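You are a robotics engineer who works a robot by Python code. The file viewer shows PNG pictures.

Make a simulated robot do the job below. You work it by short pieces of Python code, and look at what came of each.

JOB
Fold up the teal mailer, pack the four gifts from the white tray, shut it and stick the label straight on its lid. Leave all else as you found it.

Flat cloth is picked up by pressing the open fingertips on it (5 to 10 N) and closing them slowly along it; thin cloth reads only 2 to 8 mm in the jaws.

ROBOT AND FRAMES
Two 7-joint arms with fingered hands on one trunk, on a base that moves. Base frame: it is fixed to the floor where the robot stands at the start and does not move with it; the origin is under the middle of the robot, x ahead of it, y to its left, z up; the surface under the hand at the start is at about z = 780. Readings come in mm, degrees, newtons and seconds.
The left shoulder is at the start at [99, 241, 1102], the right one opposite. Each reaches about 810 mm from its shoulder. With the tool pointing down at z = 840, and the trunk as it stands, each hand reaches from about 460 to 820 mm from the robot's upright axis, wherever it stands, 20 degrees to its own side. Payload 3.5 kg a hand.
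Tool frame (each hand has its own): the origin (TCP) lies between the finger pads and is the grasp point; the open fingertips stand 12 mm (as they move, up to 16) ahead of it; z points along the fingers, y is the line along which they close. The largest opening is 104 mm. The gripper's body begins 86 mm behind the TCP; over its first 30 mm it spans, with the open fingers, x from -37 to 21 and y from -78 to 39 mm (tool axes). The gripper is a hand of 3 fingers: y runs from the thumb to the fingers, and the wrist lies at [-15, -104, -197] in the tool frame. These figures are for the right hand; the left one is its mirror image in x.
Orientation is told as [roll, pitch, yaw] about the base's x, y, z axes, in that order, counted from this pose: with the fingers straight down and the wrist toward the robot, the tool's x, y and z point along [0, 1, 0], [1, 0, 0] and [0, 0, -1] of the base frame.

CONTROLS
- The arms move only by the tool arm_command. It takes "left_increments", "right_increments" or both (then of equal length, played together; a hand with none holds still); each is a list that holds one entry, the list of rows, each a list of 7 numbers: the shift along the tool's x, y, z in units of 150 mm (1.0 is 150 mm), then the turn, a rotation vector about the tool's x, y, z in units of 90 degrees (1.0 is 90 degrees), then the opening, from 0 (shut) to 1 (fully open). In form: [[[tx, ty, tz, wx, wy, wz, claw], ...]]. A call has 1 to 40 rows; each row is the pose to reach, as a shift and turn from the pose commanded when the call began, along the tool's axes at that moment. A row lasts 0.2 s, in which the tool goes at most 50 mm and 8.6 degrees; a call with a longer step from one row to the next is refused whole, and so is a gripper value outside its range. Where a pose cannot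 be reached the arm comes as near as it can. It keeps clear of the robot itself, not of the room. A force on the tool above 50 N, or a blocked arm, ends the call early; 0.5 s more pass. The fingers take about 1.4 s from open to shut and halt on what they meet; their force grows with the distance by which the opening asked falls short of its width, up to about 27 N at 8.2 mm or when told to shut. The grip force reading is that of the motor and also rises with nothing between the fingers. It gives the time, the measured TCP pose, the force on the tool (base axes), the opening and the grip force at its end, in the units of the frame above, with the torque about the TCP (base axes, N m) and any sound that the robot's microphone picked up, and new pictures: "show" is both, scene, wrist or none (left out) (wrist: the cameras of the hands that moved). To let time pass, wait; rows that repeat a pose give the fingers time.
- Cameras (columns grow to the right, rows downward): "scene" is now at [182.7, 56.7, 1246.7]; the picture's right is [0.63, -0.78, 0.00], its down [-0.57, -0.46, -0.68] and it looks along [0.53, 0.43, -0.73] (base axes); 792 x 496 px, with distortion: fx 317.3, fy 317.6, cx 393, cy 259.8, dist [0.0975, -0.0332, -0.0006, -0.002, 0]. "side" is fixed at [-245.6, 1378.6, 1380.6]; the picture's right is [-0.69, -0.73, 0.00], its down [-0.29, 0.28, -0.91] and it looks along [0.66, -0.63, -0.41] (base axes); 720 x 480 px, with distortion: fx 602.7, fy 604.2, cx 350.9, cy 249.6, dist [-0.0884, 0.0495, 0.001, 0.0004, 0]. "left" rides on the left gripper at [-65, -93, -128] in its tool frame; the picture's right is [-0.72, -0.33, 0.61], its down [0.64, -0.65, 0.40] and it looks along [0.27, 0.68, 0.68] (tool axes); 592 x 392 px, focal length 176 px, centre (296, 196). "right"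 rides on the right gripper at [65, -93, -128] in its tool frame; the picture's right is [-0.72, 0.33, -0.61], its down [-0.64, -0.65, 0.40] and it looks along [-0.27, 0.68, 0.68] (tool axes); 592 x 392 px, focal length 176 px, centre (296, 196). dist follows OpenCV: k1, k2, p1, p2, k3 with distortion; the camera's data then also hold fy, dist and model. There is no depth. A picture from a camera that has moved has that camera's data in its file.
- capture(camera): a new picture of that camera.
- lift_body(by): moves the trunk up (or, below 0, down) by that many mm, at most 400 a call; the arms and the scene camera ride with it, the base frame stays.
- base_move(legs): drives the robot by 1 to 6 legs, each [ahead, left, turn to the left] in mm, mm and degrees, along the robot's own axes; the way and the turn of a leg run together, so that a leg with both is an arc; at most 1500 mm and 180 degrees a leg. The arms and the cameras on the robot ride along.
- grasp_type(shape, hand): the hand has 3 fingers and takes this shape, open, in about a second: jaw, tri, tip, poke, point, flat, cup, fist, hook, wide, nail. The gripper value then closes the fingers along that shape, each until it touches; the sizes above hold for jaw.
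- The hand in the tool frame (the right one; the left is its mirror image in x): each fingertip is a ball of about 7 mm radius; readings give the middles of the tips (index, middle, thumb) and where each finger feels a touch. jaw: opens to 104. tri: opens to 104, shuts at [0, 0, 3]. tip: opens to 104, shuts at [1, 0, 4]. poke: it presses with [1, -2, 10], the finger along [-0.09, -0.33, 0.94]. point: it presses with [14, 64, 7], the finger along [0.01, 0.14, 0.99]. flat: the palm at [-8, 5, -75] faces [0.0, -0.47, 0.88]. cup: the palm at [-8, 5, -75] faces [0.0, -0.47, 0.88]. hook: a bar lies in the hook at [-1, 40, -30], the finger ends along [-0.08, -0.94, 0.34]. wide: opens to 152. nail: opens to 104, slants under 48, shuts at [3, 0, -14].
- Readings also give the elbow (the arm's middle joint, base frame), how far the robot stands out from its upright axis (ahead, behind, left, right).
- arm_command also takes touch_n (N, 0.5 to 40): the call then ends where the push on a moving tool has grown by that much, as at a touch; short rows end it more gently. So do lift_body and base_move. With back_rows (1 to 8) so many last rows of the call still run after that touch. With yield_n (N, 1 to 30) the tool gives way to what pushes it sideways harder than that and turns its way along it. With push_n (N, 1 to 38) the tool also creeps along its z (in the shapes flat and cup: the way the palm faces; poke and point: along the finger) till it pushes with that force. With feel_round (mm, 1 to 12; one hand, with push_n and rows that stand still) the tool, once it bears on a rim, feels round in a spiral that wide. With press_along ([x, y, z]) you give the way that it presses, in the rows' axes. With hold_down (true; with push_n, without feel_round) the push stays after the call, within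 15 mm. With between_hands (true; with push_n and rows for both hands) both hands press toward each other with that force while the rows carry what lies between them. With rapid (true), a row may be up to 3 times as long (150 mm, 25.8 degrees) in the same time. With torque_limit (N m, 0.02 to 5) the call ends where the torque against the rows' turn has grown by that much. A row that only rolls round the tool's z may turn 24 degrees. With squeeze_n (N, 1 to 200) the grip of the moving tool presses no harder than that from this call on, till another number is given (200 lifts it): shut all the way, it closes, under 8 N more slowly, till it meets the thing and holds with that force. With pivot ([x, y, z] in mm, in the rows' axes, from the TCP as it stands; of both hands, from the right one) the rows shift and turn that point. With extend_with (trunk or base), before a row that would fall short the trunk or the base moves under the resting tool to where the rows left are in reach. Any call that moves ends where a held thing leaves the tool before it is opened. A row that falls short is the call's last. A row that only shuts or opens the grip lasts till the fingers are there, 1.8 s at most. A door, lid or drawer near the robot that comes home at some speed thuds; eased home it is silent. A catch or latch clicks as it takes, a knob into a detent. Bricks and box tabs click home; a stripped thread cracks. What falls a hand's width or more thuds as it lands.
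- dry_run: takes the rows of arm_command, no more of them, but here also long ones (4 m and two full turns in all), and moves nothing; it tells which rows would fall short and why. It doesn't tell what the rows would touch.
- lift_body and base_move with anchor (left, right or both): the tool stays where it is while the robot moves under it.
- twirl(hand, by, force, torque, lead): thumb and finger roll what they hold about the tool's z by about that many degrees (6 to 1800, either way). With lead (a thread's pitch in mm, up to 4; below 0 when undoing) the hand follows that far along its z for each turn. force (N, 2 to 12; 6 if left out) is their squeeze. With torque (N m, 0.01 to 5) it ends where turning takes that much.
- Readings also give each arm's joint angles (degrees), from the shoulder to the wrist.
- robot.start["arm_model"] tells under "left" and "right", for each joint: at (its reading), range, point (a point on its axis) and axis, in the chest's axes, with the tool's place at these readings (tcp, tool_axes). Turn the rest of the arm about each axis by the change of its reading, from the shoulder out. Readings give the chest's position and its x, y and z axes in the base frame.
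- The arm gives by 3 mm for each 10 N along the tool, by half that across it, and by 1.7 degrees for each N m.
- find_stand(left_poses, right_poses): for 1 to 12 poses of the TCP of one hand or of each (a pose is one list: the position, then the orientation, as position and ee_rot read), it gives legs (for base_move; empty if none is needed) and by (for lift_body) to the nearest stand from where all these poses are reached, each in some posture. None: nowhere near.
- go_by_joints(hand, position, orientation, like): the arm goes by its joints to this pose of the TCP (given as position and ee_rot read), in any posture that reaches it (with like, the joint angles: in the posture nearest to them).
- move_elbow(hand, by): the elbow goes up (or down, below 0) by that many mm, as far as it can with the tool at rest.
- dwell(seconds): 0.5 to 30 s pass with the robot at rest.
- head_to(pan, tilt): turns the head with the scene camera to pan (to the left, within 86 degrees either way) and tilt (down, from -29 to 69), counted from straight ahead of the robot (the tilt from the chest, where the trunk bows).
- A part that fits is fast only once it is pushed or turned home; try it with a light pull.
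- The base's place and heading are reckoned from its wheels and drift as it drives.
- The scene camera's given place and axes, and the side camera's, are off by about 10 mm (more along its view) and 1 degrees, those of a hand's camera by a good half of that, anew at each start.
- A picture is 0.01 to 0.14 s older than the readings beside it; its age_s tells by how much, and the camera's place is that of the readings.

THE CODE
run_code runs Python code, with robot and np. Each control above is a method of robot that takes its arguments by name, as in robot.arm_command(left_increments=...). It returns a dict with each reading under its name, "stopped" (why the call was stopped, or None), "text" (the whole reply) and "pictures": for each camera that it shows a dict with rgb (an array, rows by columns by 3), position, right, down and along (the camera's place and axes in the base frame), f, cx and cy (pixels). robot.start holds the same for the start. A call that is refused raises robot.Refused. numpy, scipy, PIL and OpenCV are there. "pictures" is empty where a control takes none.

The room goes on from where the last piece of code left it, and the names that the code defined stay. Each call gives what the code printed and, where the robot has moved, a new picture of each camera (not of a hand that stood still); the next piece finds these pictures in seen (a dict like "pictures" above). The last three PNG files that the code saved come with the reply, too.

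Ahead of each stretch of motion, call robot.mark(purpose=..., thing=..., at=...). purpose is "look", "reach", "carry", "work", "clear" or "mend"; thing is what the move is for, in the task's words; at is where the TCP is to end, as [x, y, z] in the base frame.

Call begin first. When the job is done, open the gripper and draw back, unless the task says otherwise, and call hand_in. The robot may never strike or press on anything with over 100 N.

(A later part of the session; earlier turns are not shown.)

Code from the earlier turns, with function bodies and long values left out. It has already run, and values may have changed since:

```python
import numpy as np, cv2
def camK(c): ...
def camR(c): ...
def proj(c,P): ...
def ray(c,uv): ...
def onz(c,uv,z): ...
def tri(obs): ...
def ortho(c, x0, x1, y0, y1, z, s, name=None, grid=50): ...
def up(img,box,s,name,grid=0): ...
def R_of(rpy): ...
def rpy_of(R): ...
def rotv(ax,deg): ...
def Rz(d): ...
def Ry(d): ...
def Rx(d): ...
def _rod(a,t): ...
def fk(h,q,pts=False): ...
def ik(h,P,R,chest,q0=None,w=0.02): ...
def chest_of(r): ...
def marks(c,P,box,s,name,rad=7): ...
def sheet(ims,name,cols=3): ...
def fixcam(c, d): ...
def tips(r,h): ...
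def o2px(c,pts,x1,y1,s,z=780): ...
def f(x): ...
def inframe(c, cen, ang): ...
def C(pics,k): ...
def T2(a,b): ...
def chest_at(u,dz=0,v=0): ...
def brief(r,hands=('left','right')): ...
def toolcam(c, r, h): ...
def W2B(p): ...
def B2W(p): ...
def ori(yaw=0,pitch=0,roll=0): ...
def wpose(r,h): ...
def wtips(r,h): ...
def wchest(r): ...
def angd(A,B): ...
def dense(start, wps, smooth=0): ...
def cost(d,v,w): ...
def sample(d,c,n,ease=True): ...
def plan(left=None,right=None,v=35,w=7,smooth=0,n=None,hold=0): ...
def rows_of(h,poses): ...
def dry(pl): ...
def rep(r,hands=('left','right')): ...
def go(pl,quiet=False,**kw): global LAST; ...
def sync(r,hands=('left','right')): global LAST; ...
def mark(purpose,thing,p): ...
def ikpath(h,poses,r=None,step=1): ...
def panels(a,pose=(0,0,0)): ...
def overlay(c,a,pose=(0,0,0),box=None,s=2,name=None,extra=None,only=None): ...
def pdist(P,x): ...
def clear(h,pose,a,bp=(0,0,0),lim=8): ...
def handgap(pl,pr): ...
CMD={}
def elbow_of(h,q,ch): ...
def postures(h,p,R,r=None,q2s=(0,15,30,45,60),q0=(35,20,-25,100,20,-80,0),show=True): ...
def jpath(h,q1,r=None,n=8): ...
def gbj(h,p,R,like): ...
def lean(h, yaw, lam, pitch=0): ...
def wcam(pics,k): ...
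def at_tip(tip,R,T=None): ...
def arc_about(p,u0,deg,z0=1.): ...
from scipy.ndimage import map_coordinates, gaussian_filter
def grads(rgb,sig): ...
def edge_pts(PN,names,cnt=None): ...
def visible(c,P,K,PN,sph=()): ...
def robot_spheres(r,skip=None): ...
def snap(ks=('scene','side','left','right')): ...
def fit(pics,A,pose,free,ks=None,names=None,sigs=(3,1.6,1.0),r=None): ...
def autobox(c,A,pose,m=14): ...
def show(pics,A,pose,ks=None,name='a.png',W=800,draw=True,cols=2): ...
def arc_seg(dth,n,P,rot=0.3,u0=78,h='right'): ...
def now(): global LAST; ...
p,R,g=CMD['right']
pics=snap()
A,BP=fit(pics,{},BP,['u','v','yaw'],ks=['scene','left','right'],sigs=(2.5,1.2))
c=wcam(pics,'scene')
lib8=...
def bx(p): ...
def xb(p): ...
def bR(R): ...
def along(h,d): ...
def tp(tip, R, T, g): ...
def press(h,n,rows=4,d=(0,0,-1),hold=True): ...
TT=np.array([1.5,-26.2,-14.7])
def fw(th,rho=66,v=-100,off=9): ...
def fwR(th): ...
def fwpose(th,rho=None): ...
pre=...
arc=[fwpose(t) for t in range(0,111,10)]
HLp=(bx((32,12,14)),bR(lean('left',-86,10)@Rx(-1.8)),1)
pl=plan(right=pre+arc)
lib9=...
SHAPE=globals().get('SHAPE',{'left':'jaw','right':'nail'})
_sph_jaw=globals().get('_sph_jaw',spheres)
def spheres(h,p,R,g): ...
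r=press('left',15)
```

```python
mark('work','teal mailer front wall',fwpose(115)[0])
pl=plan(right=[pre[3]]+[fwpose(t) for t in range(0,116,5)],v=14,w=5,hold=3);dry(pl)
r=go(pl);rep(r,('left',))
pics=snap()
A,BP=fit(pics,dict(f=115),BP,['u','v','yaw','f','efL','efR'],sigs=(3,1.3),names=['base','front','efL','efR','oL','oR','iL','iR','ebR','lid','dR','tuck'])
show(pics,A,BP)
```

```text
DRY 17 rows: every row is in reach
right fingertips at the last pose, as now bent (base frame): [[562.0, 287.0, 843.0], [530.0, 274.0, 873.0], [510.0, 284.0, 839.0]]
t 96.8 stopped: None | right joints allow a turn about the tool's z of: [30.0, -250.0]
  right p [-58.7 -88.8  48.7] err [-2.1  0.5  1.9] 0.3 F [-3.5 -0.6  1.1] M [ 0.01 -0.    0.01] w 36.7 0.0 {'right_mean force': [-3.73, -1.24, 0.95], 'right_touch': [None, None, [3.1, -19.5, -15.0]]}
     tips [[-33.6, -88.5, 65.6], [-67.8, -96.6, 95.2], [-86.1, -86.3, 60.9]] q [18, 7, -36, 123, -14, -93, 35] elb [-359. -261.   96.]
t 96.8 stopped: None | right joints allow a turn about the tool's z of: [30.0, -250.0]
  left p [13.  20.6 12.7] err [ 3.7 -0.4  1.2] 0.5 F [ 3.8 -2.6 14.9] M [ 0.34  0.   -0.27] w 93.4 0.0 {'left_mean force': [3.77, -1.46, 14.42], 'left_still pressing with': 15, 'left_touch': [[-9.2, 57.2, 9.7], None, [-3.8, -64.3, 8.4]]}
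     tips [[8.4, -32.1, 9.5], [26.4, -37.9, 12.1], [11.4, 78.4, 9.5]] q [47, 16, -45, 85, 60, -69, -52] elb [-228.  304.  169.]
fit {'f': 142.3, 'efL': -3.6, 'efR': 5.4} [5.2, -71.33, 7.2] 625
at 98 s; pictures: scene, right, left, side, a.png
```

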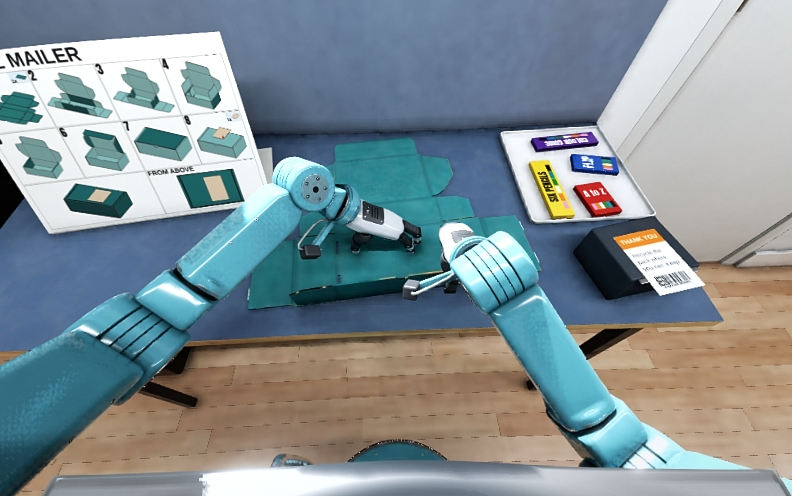

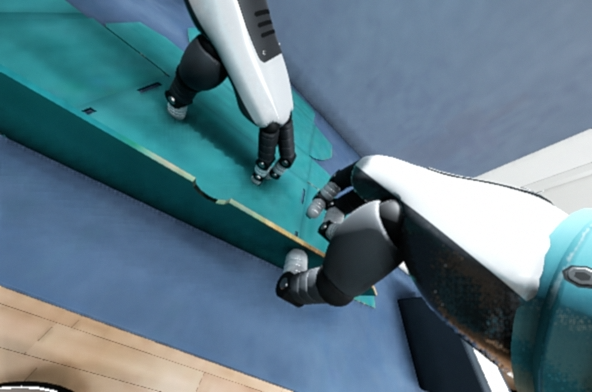

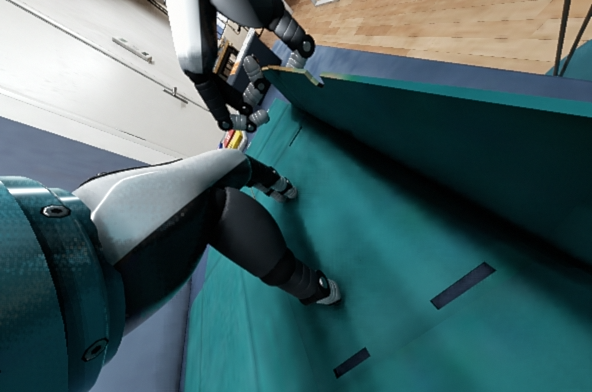

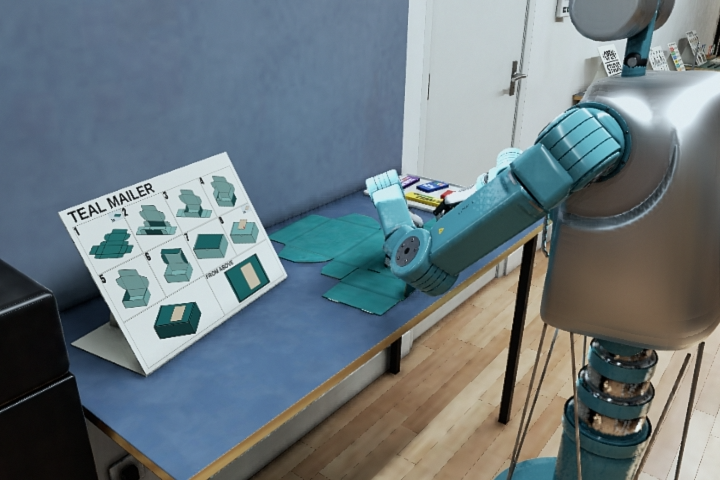

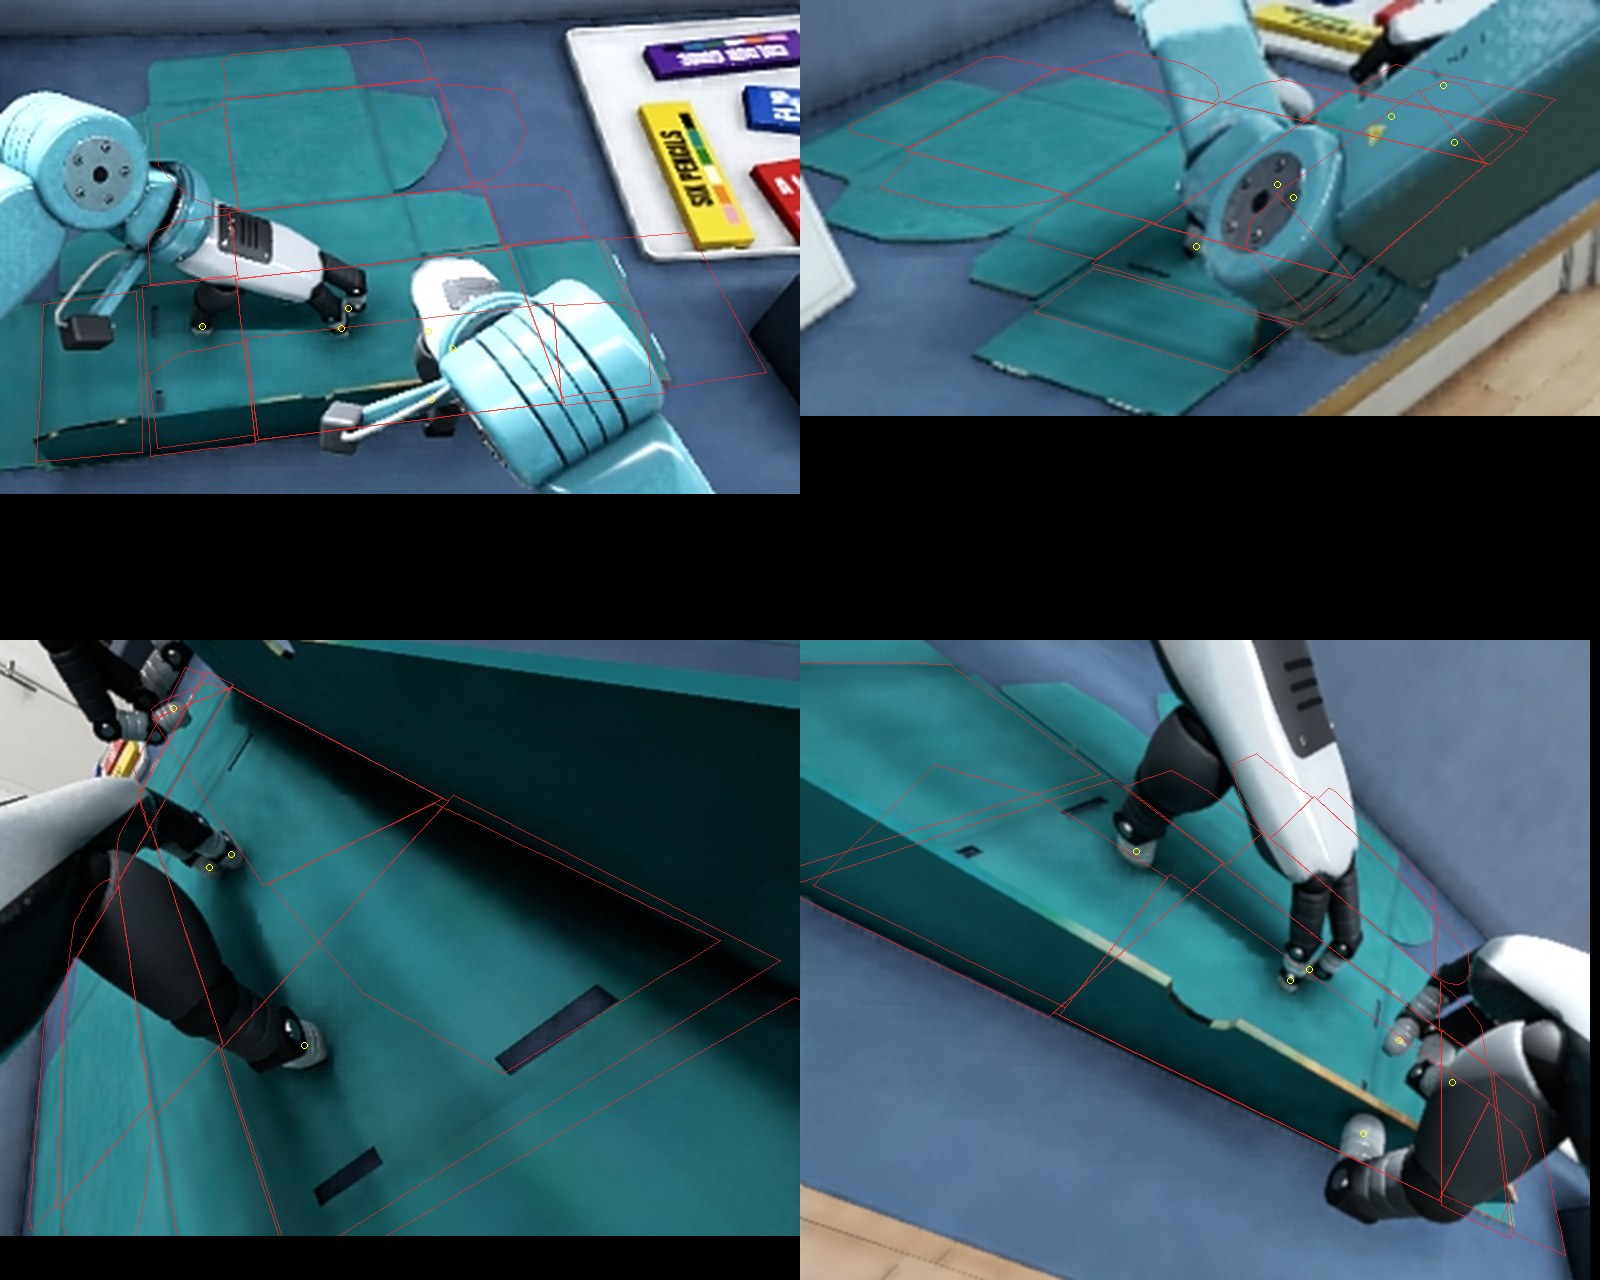

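```python
c=wcam(pics,'scene')
up(pics['scene']['rgb'],(230,130,560,330),4.5,'b.png',20)
A,BP=fit(pics,dict(f=95),(3,24,7.5),['u','v','yaw','f'],sigs=(4,2,1.2))
A,BP=fit(pics,A,BP,['u','v','yaw','f','efL','efR'],sigs=(1.2,))
show(pics,A,BP)
print(xb(wtips(LAST,'right')[2]))
```

```text
fit {'f': 100.0} [-2.04, -2.23, 7.79] 830
fit {'f': 100.1, 'efL': -6.6, 'efR': 2.2} [-2.16, -2.3, 7.76] 849
[-94.56836808 -71.93938753  60.90975388]
at 98 s; pictures: b.png, a.png
```

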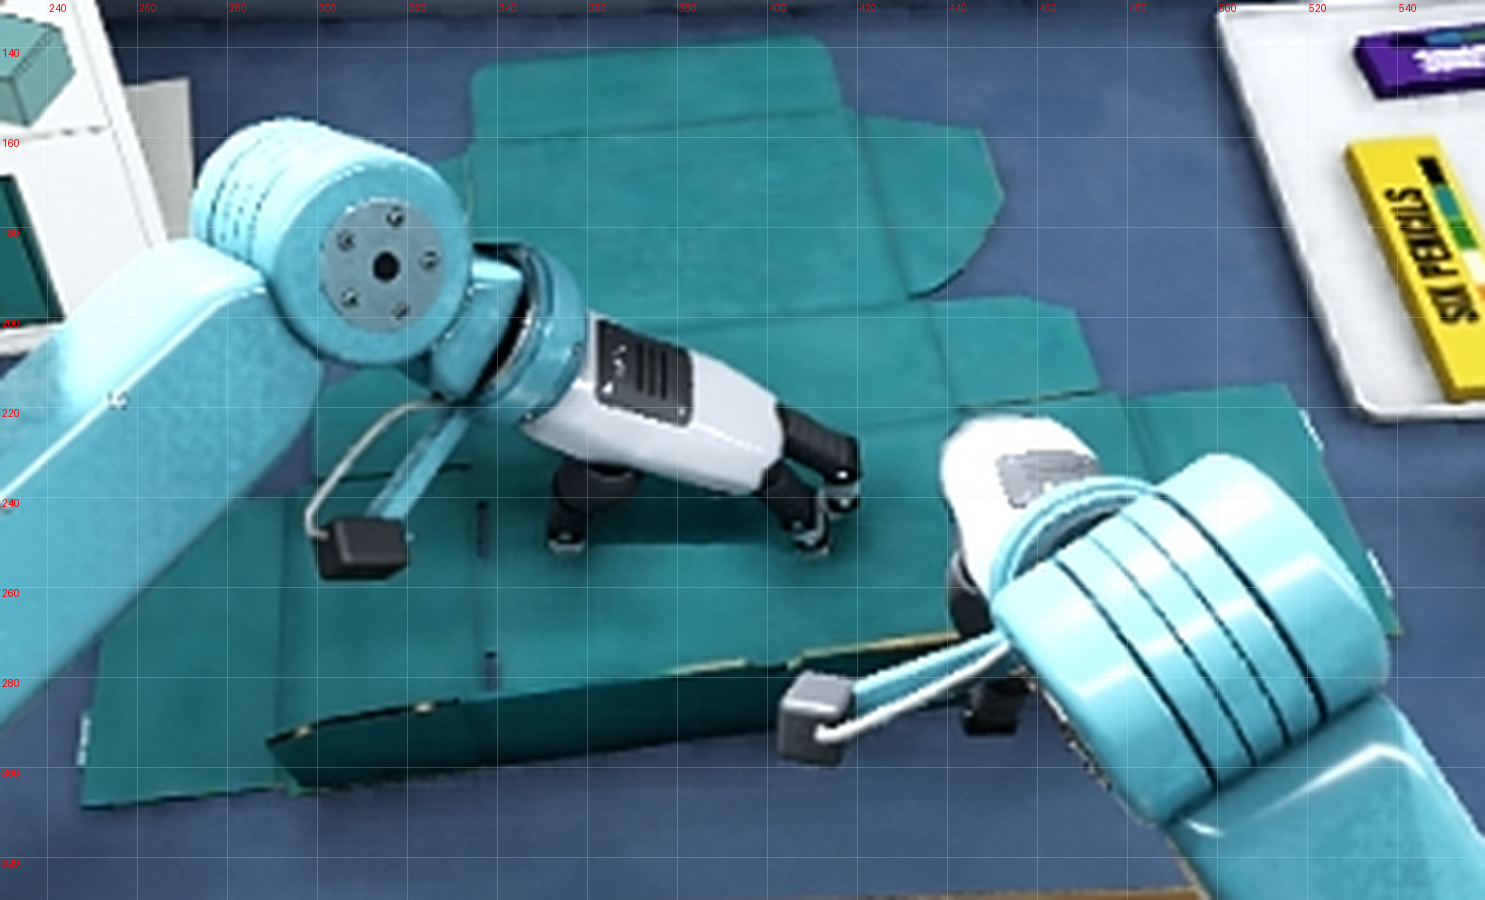

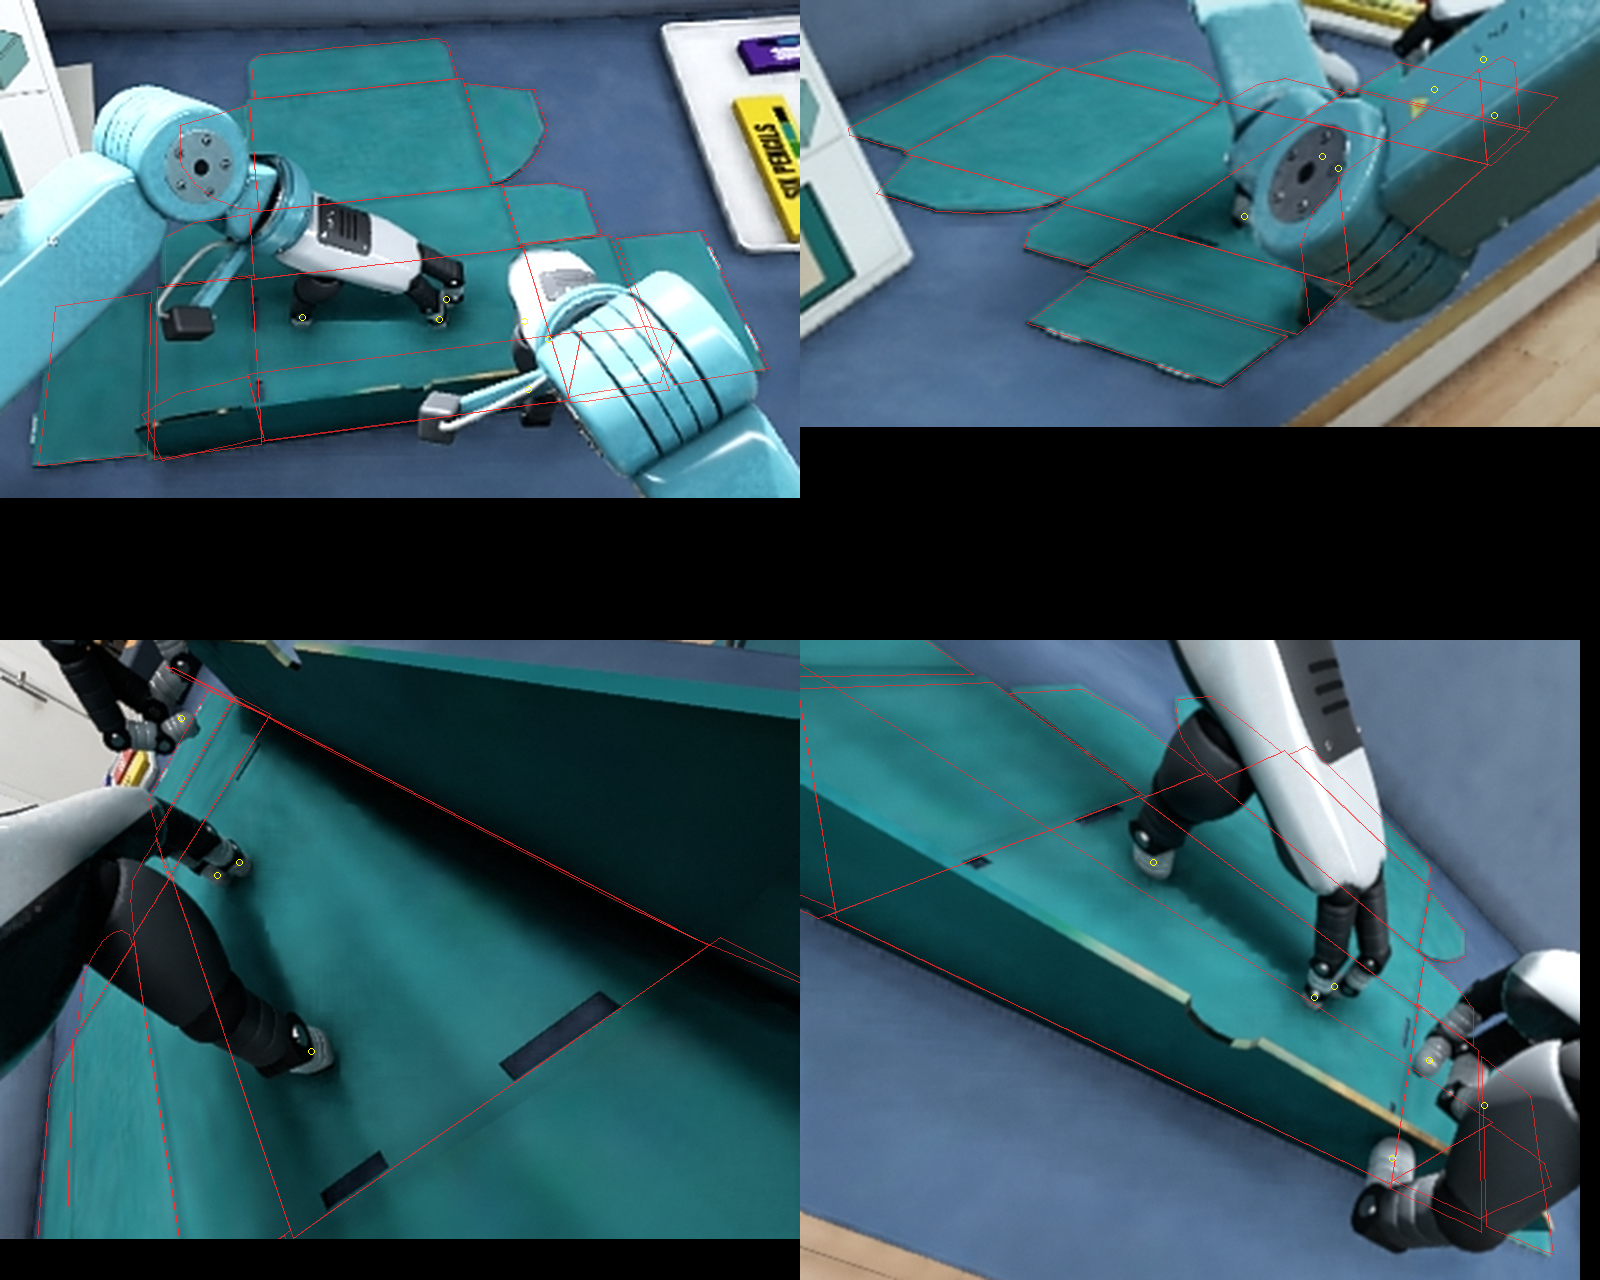

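```python
A,BP=fit(pics,dict(f=81),BP,['f'],sigs=(1.5,1))
sync(LAST,('right',));p,R,g=CMD['right'];Rb=Rz(-BP[2])@R
mark('clear','teal mailer front wall',tp(fw(30,60,-72),Rb,TT,.35)[0])
r=go(plan(right=[tp(fw(t,62,-72),Rb@np.eye(3),TT,.35) for t in (70,60,50)]+[tp(fw(40,64,-72),Ry(-8)@Rb,TT,.35)],v=12,hold=3))
pics=snap()
for f0 in (45,58):
    A,_=fit(pics,dict(f=f0),BP,['f'],sigs=(4,1.5),names=['front','efL','efR'])
show(pics,A,BP)
```

```text
fit {'f': 82.2} [-2.16, -2.3, 7.76] 822
t 101.3 stopped: None | right joints allow a turn about the tool's z of: [30.0, -310.0]
  right p [-91.8 -94.7  23.8] err [ 1.4 -1.3 -3. ] 0.4 F [-0.2  1.2  0.2] M [ 0.03 -0.03 -0.02] w 37.1 0.0 {'right_mean force': [0.06, 0.25, 0.05]}
     tips [[-69.2, -94.8, 43.9], [-107.1, -103.2, 68.5], [-119.6, -92.7, 33.2]] q [8, 15, -42, 128, -24, -81, 44] elb [-415. -299.   90.]
fit {'f': 41.2} [-2.16, -2.3, 7.76] 158
fit {'f': 62.5} [-2.16, -2.3, 7.76] 127
at 103 s; pictures: scene, right, side, a.png
```

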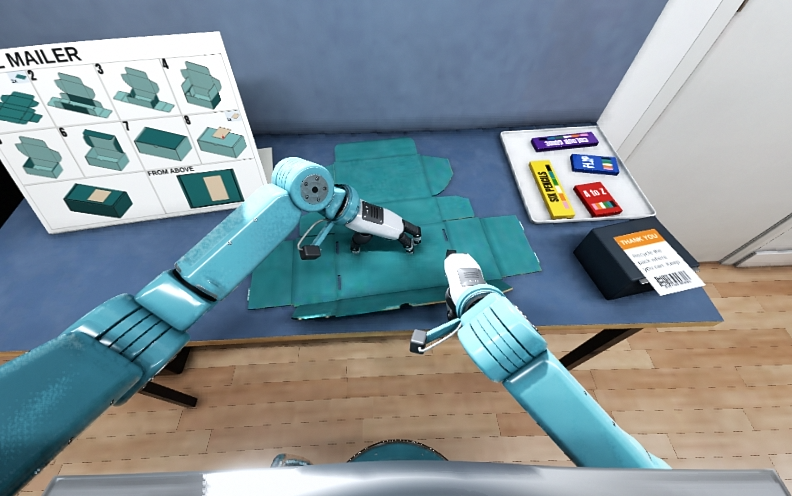

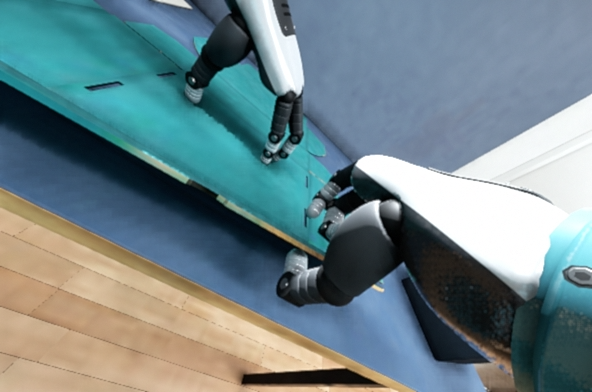

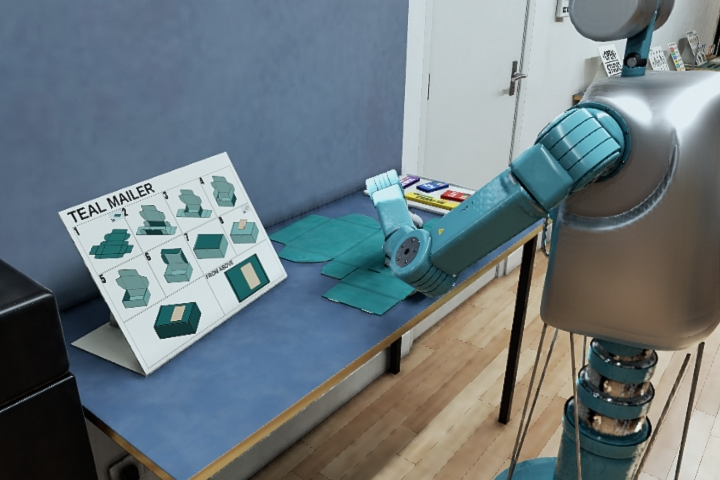

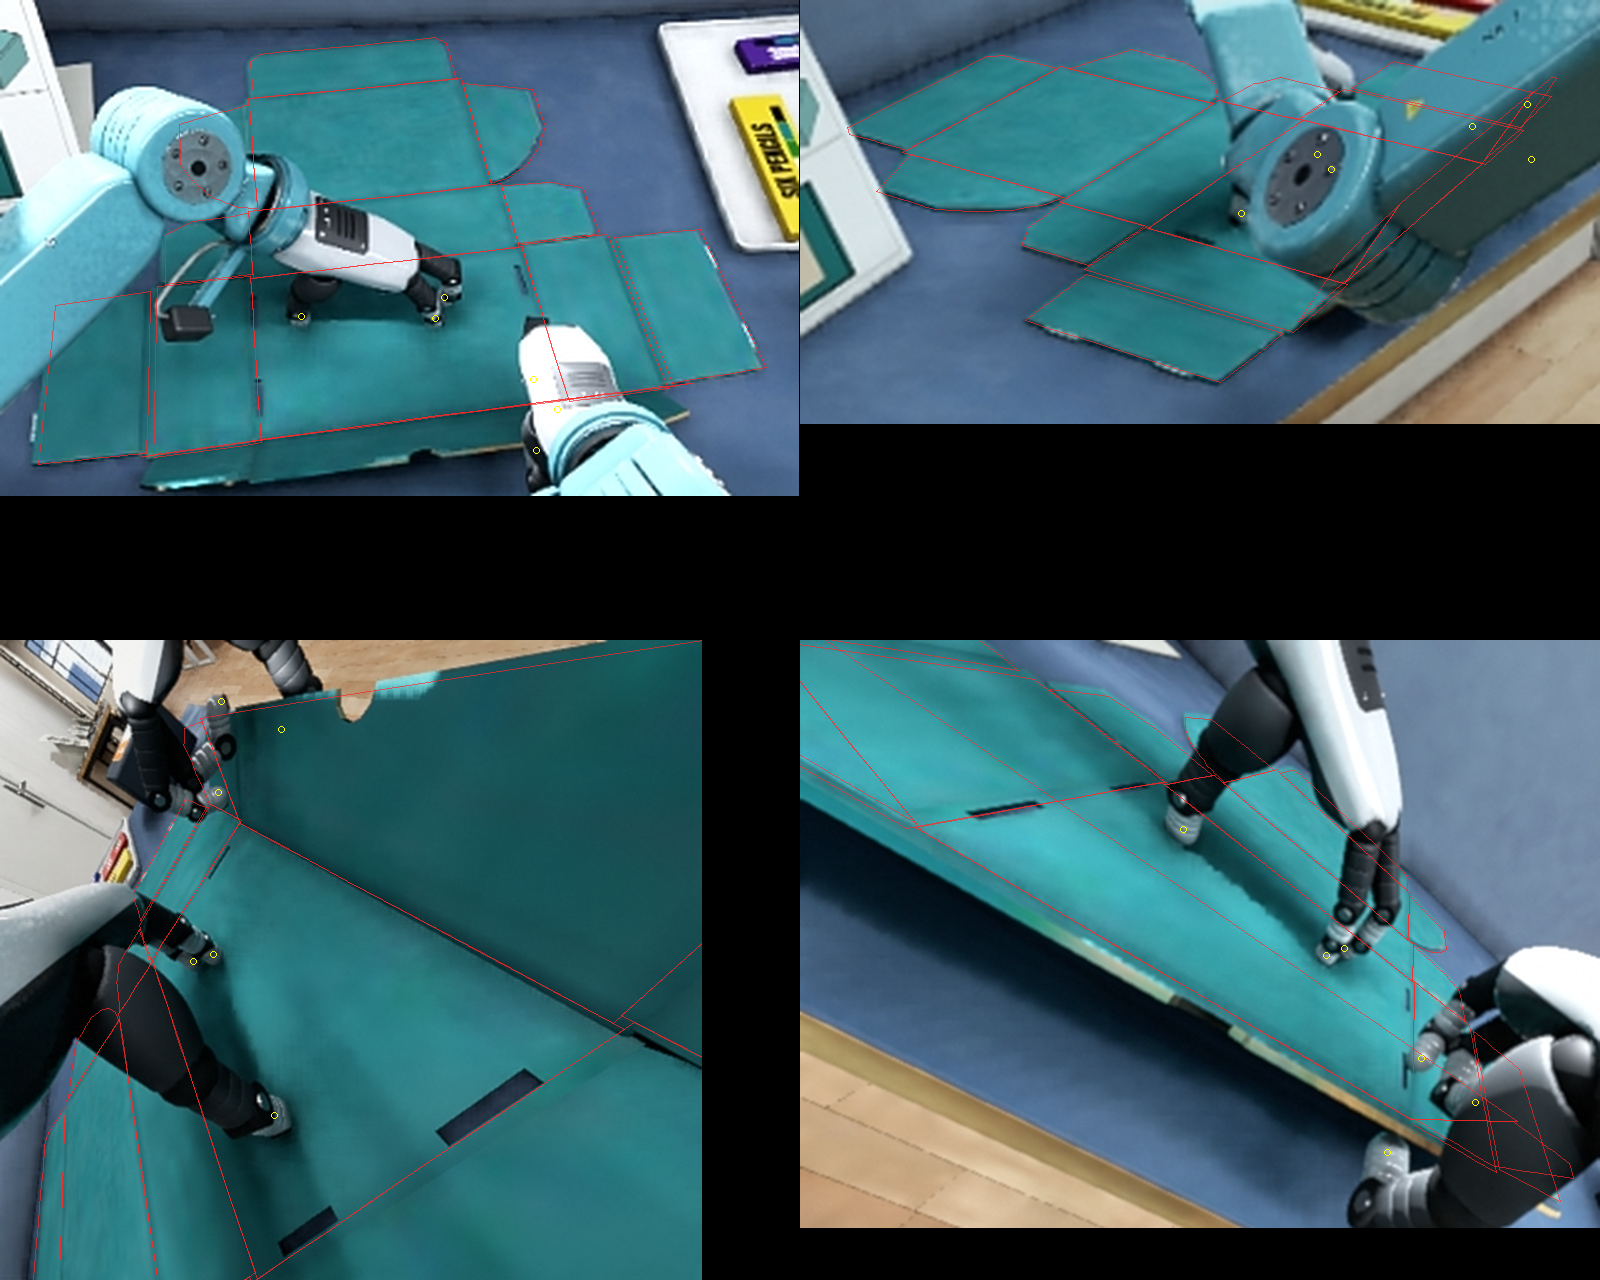

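```python
lib10=r'''
def scan(pics,A,pose,key,rng,names,ks=None,sig=1.5,r=None,keys=None):
    r=r or LAST;ks=ks or list(pics);cs={k:wcam(pics,k) for k in ks};G={k:grads(cs[k]['rgb'],sig) for k in ks};SP={k:robot_spheres(r,k) for k in ks};out=[]
    for v in rng:
        a=dict(A);a[key]=v;PN=panels(a,pose);P,T,K,_=edge_pts(PN,names);s=0
        for k in ks:
            V=visible(cs[k],P,K,PN,SP[k])
            if not V.any():continue
            uv=proj(cs[k],P[V]);t=proj(cs[k],(P+T)[V])-uv;h,w=cs[k]['rgb'].shape[:2]
            ok=~np.isnan(t).any(1);ok[ok]&=(uv[ok,0]>0)&(uv[ok,0]<w)&(uv[ok,1]>0)&(uv[ok,1]<h)
            uv=uv[ok];t=t[ok];t/=np.linalg.norm(t,axis=1,keepdims=True)+1e-9;co=[uv[:,1],uv[:,0]]
            e=sum((map_coordinates(gx,co,order=1)*-t[:,1]+map_coordinates(gy,co,order=1)*t[:,0])**2 for gx,gy in G[k])
            s+=(np.tanh(np.sqrt(e)/.25)-.2).sum()
        out.append(s)
    out=np.array(out);rng=np.array(list(rng));pk=[i for i in range(len(out)) if out[i]>=out[max(i-2,0):i+3].max()];pk.sort(key=lambda i:-out[i])
    print('scan',key,[(float(rng[i]),round(float(out[i]))) for i in pk[:4]]);return float(rng[pk[0]])
'''
open('lib10.py','w').write(lib10); exec(lib10)
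print(scan(pics,{},BP,'f',np.arange(20,120,1.),['front','efL','efR']))
sync(LAST,('left',));p,R,g=CMD['left']
mark('work','teal mailer front wall',tp(fw(135,60,-88),ori(0,5),TT,.35)[0])
r=go({'left':[(p,R@Rx(.8),1),(p,R@Rx(1.5),1),(p,R@Rx(1.5),1)]},push_n=18,press_along=along('left',(0,0,-1)),hold_down=True)
sync(r,('right',))
def fwp(t,rho=61,v=-88,off=9): return tp(fw(t,rho,v,off),ori(-4,8),TT,.35)
print(handgap(wpose(r,'left')+(1,),fwp(135)),clear('left',wpose(r,'left')+(.9,),dict(f=140),BP,12))
r=go(plan(right=[fwp(36,63,-86)]+[fwp(t) for t in range(45,136,5)],v=14,hold=3));rep(r,('left',))
pics=snap()
A,BP=fit(pics,dict(f=133),BP,['u','v','yaw'],sigs=(2.5,1.2),names=['oL','oR','iL','iR','ebR','ebL','lid','dR','dL','tuck'])
A['f']=scan(pics,A,BP,'f',np.arange(90,150,1.),['front','efL','efR']);print(xb(wtips(LAST,'right')[2]))
show(pics,A,BP)
```

```text
scan f [(41.0, 101), (63.0, 68), (59.0, 63), (100.0, 48)]
41.0
t 104.4 stopped: None | left joints allow a turn about the tool's z of: [90.0, -90.0]
  left p [12.  20.1 12.6] err [0. 0. 0.] 0.0 F [ 0.   1.3 20.3] M [-0.09  0.09 -0.09] w 91.8 0.1 {'left_still pressing with': 18, 'left_touch': [[-9.8, 55.0, 9.9], None, [-5.2, -62.3, 8.3]]}
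     tips [[8.4, -30.5, 7.3], [25.8, -38.3, 12.0], [10.1, 77.2, 8.6]] q [47, 16, -45, 85, 59, -69, -51] elb [-226.  302.  168.]
(36.5, 'finger', 'finger') {'thumb/base': -1.3, 'thumb/table': 0.7, 'finger/base': -0.0, 'finger/table': 2.0, 'finger/front': 9.0, 'fingerbase/front': 7.9}
t 107.9 stopped: None | right joints allow a turn about the tool's z of: [50.0, -230.0]
  right p [ -1.  -92.6  44.4] err [0.1 1.9 4.8] 0.2 F [-3.5 -0.2  3.6] M [ 0.02  0.06 -0.01] w 36.5 0.1 {'right_mean force': [-4.23, -0.33, 2.54], 'right_touch': [None, None, [-2.2, -19.4, -8.0]]}
     tips [[23.0, -89.9, 62.6], [-11.8, -101.4, 90.3], [-28.6, -91.6, 55.6]] q [27, 13, -37, 114, -4, -83, 36] elb [-317. -290.  110.]
t 107.9 stopped: None | right joints allow a turn about the tool's z of: [50.0, -230.0]
  left p [12.  20.6 12.6] err [-0.   0.5  0. ] 0.2 F [ 1.6  0.9 19.1] M [-0.36  0.06 -0.03] w 91.5 0.1 {'left_mean force': [0.86, 1.65, 18.27], 'left_still pressing with': 18, 'left_touch': [[-10.3, 56.0, 10.4], None, [-5.0, -62.5, 9.3]]}
     tips [[8.5, -30.0, 7.2], [26.0, -37.7, 11.9], [8.9, 76.3, 10.1]] q [47, 16, -45, 85, 59, -69, -51] elb [-226.  302.  168.]
fit {'f': 133.0} [-1.64, 1.87, 7.4] 508
scan f [(98.0, 91), (132.0, 89), (148.0, 69), (107.0, 59)]
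[-38.77509992 -89.21628149  55.6001571 ]
at 109 s; pictures: scene, right, side, a.png
```

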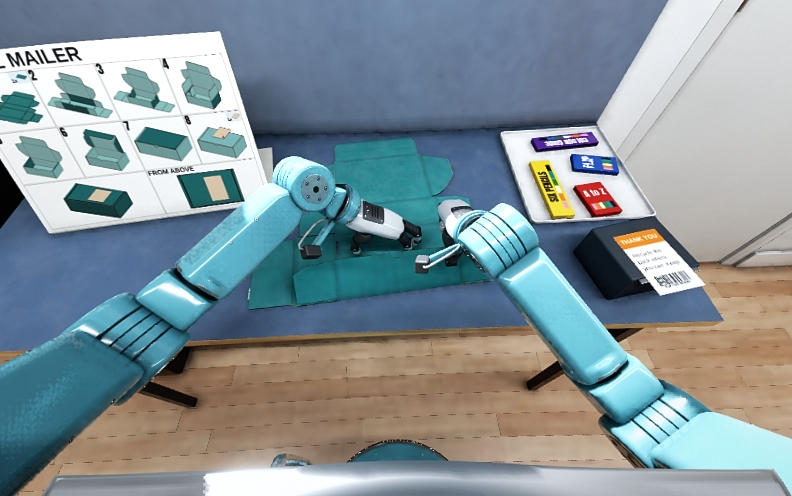

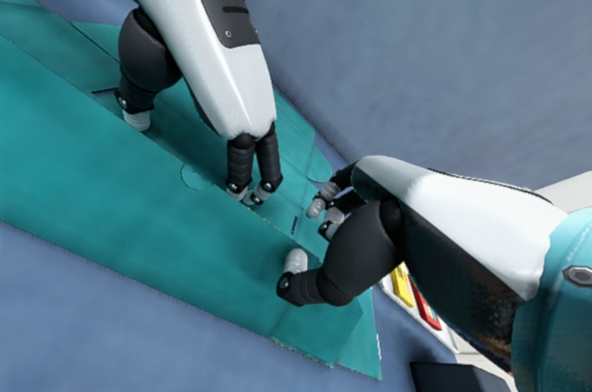

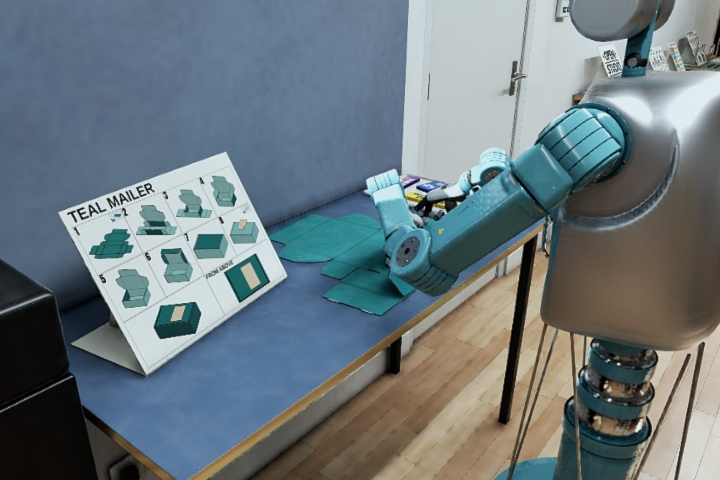

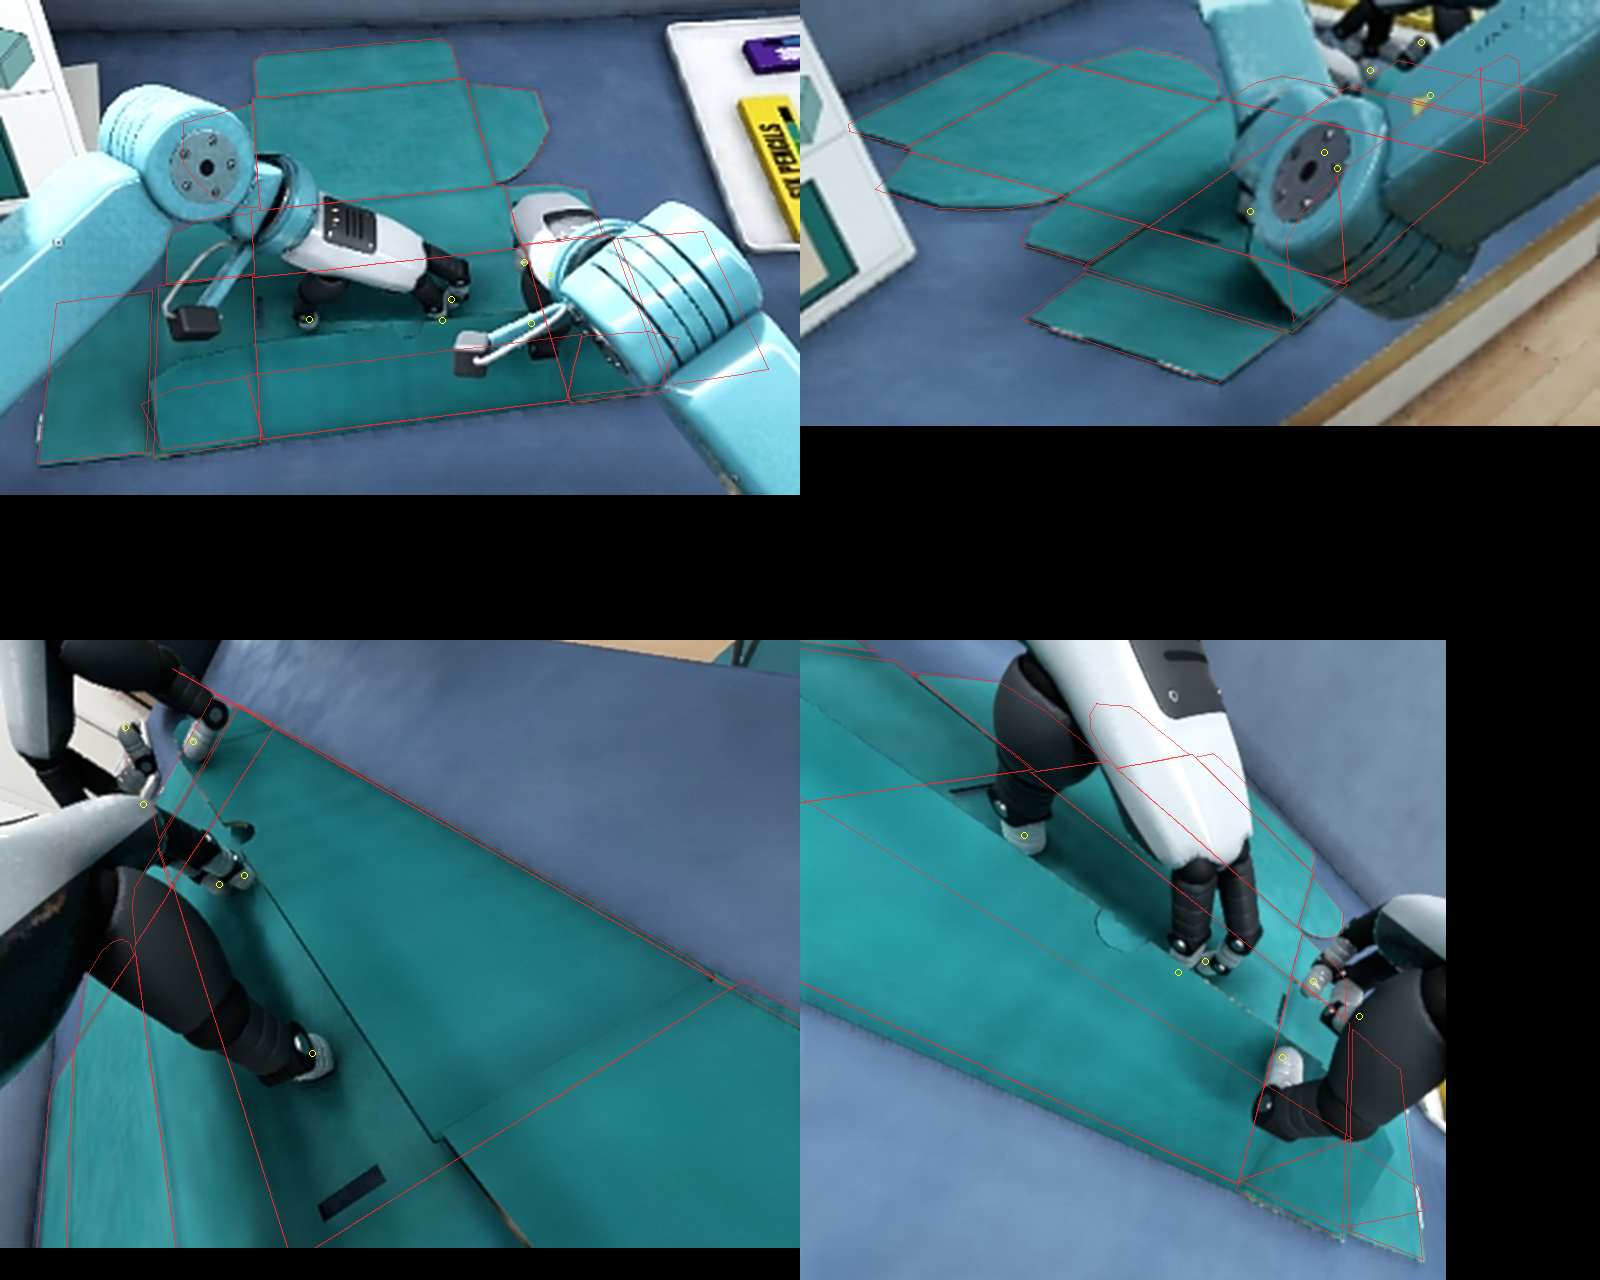

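```python
mark('clear','teal mailer front wall',fwp(60)[0])
r=go(plan(right=[fwp(t) for t in range(125,57,-5)],v=18,hold=2))
pics=snap()
A['f']=scan(pics,A,BP,'f',np.arange(50,110,1.),['front','efL','efR']);print(xb(wtips(LAST,'right')[2]))
show(pics,A,BP)
```

```text
t 112.1 stopped: None | right joints allow a turn about the tool's z of: [40.0, -260.0]
  right p [-75.9 -98.7  40.6] err [-0.3  1.2  2.2] 0.5 F [-0.3 -0.2  0.3] M [-0.   -0.02  0.01] w 37.0 0.0 {'right_mean force': [-0.39, -0.09, 0.17]}
     tips [[-52.0, -96.3, 58.9], [-87.0, -107.4, 86.5], [-103.6, -97.4, 51.7]] q [16, 16, -40, 128, -12, -87, 39] elb [-376. -309.   97.]
scan f [(72.0, 150), (69.0, 144), (59.0, 129), (99.0, 114)]
[-113.87586535  -85.35401243   51.70417136]
at 113 s; pictures: scene, right, side, a.png
```

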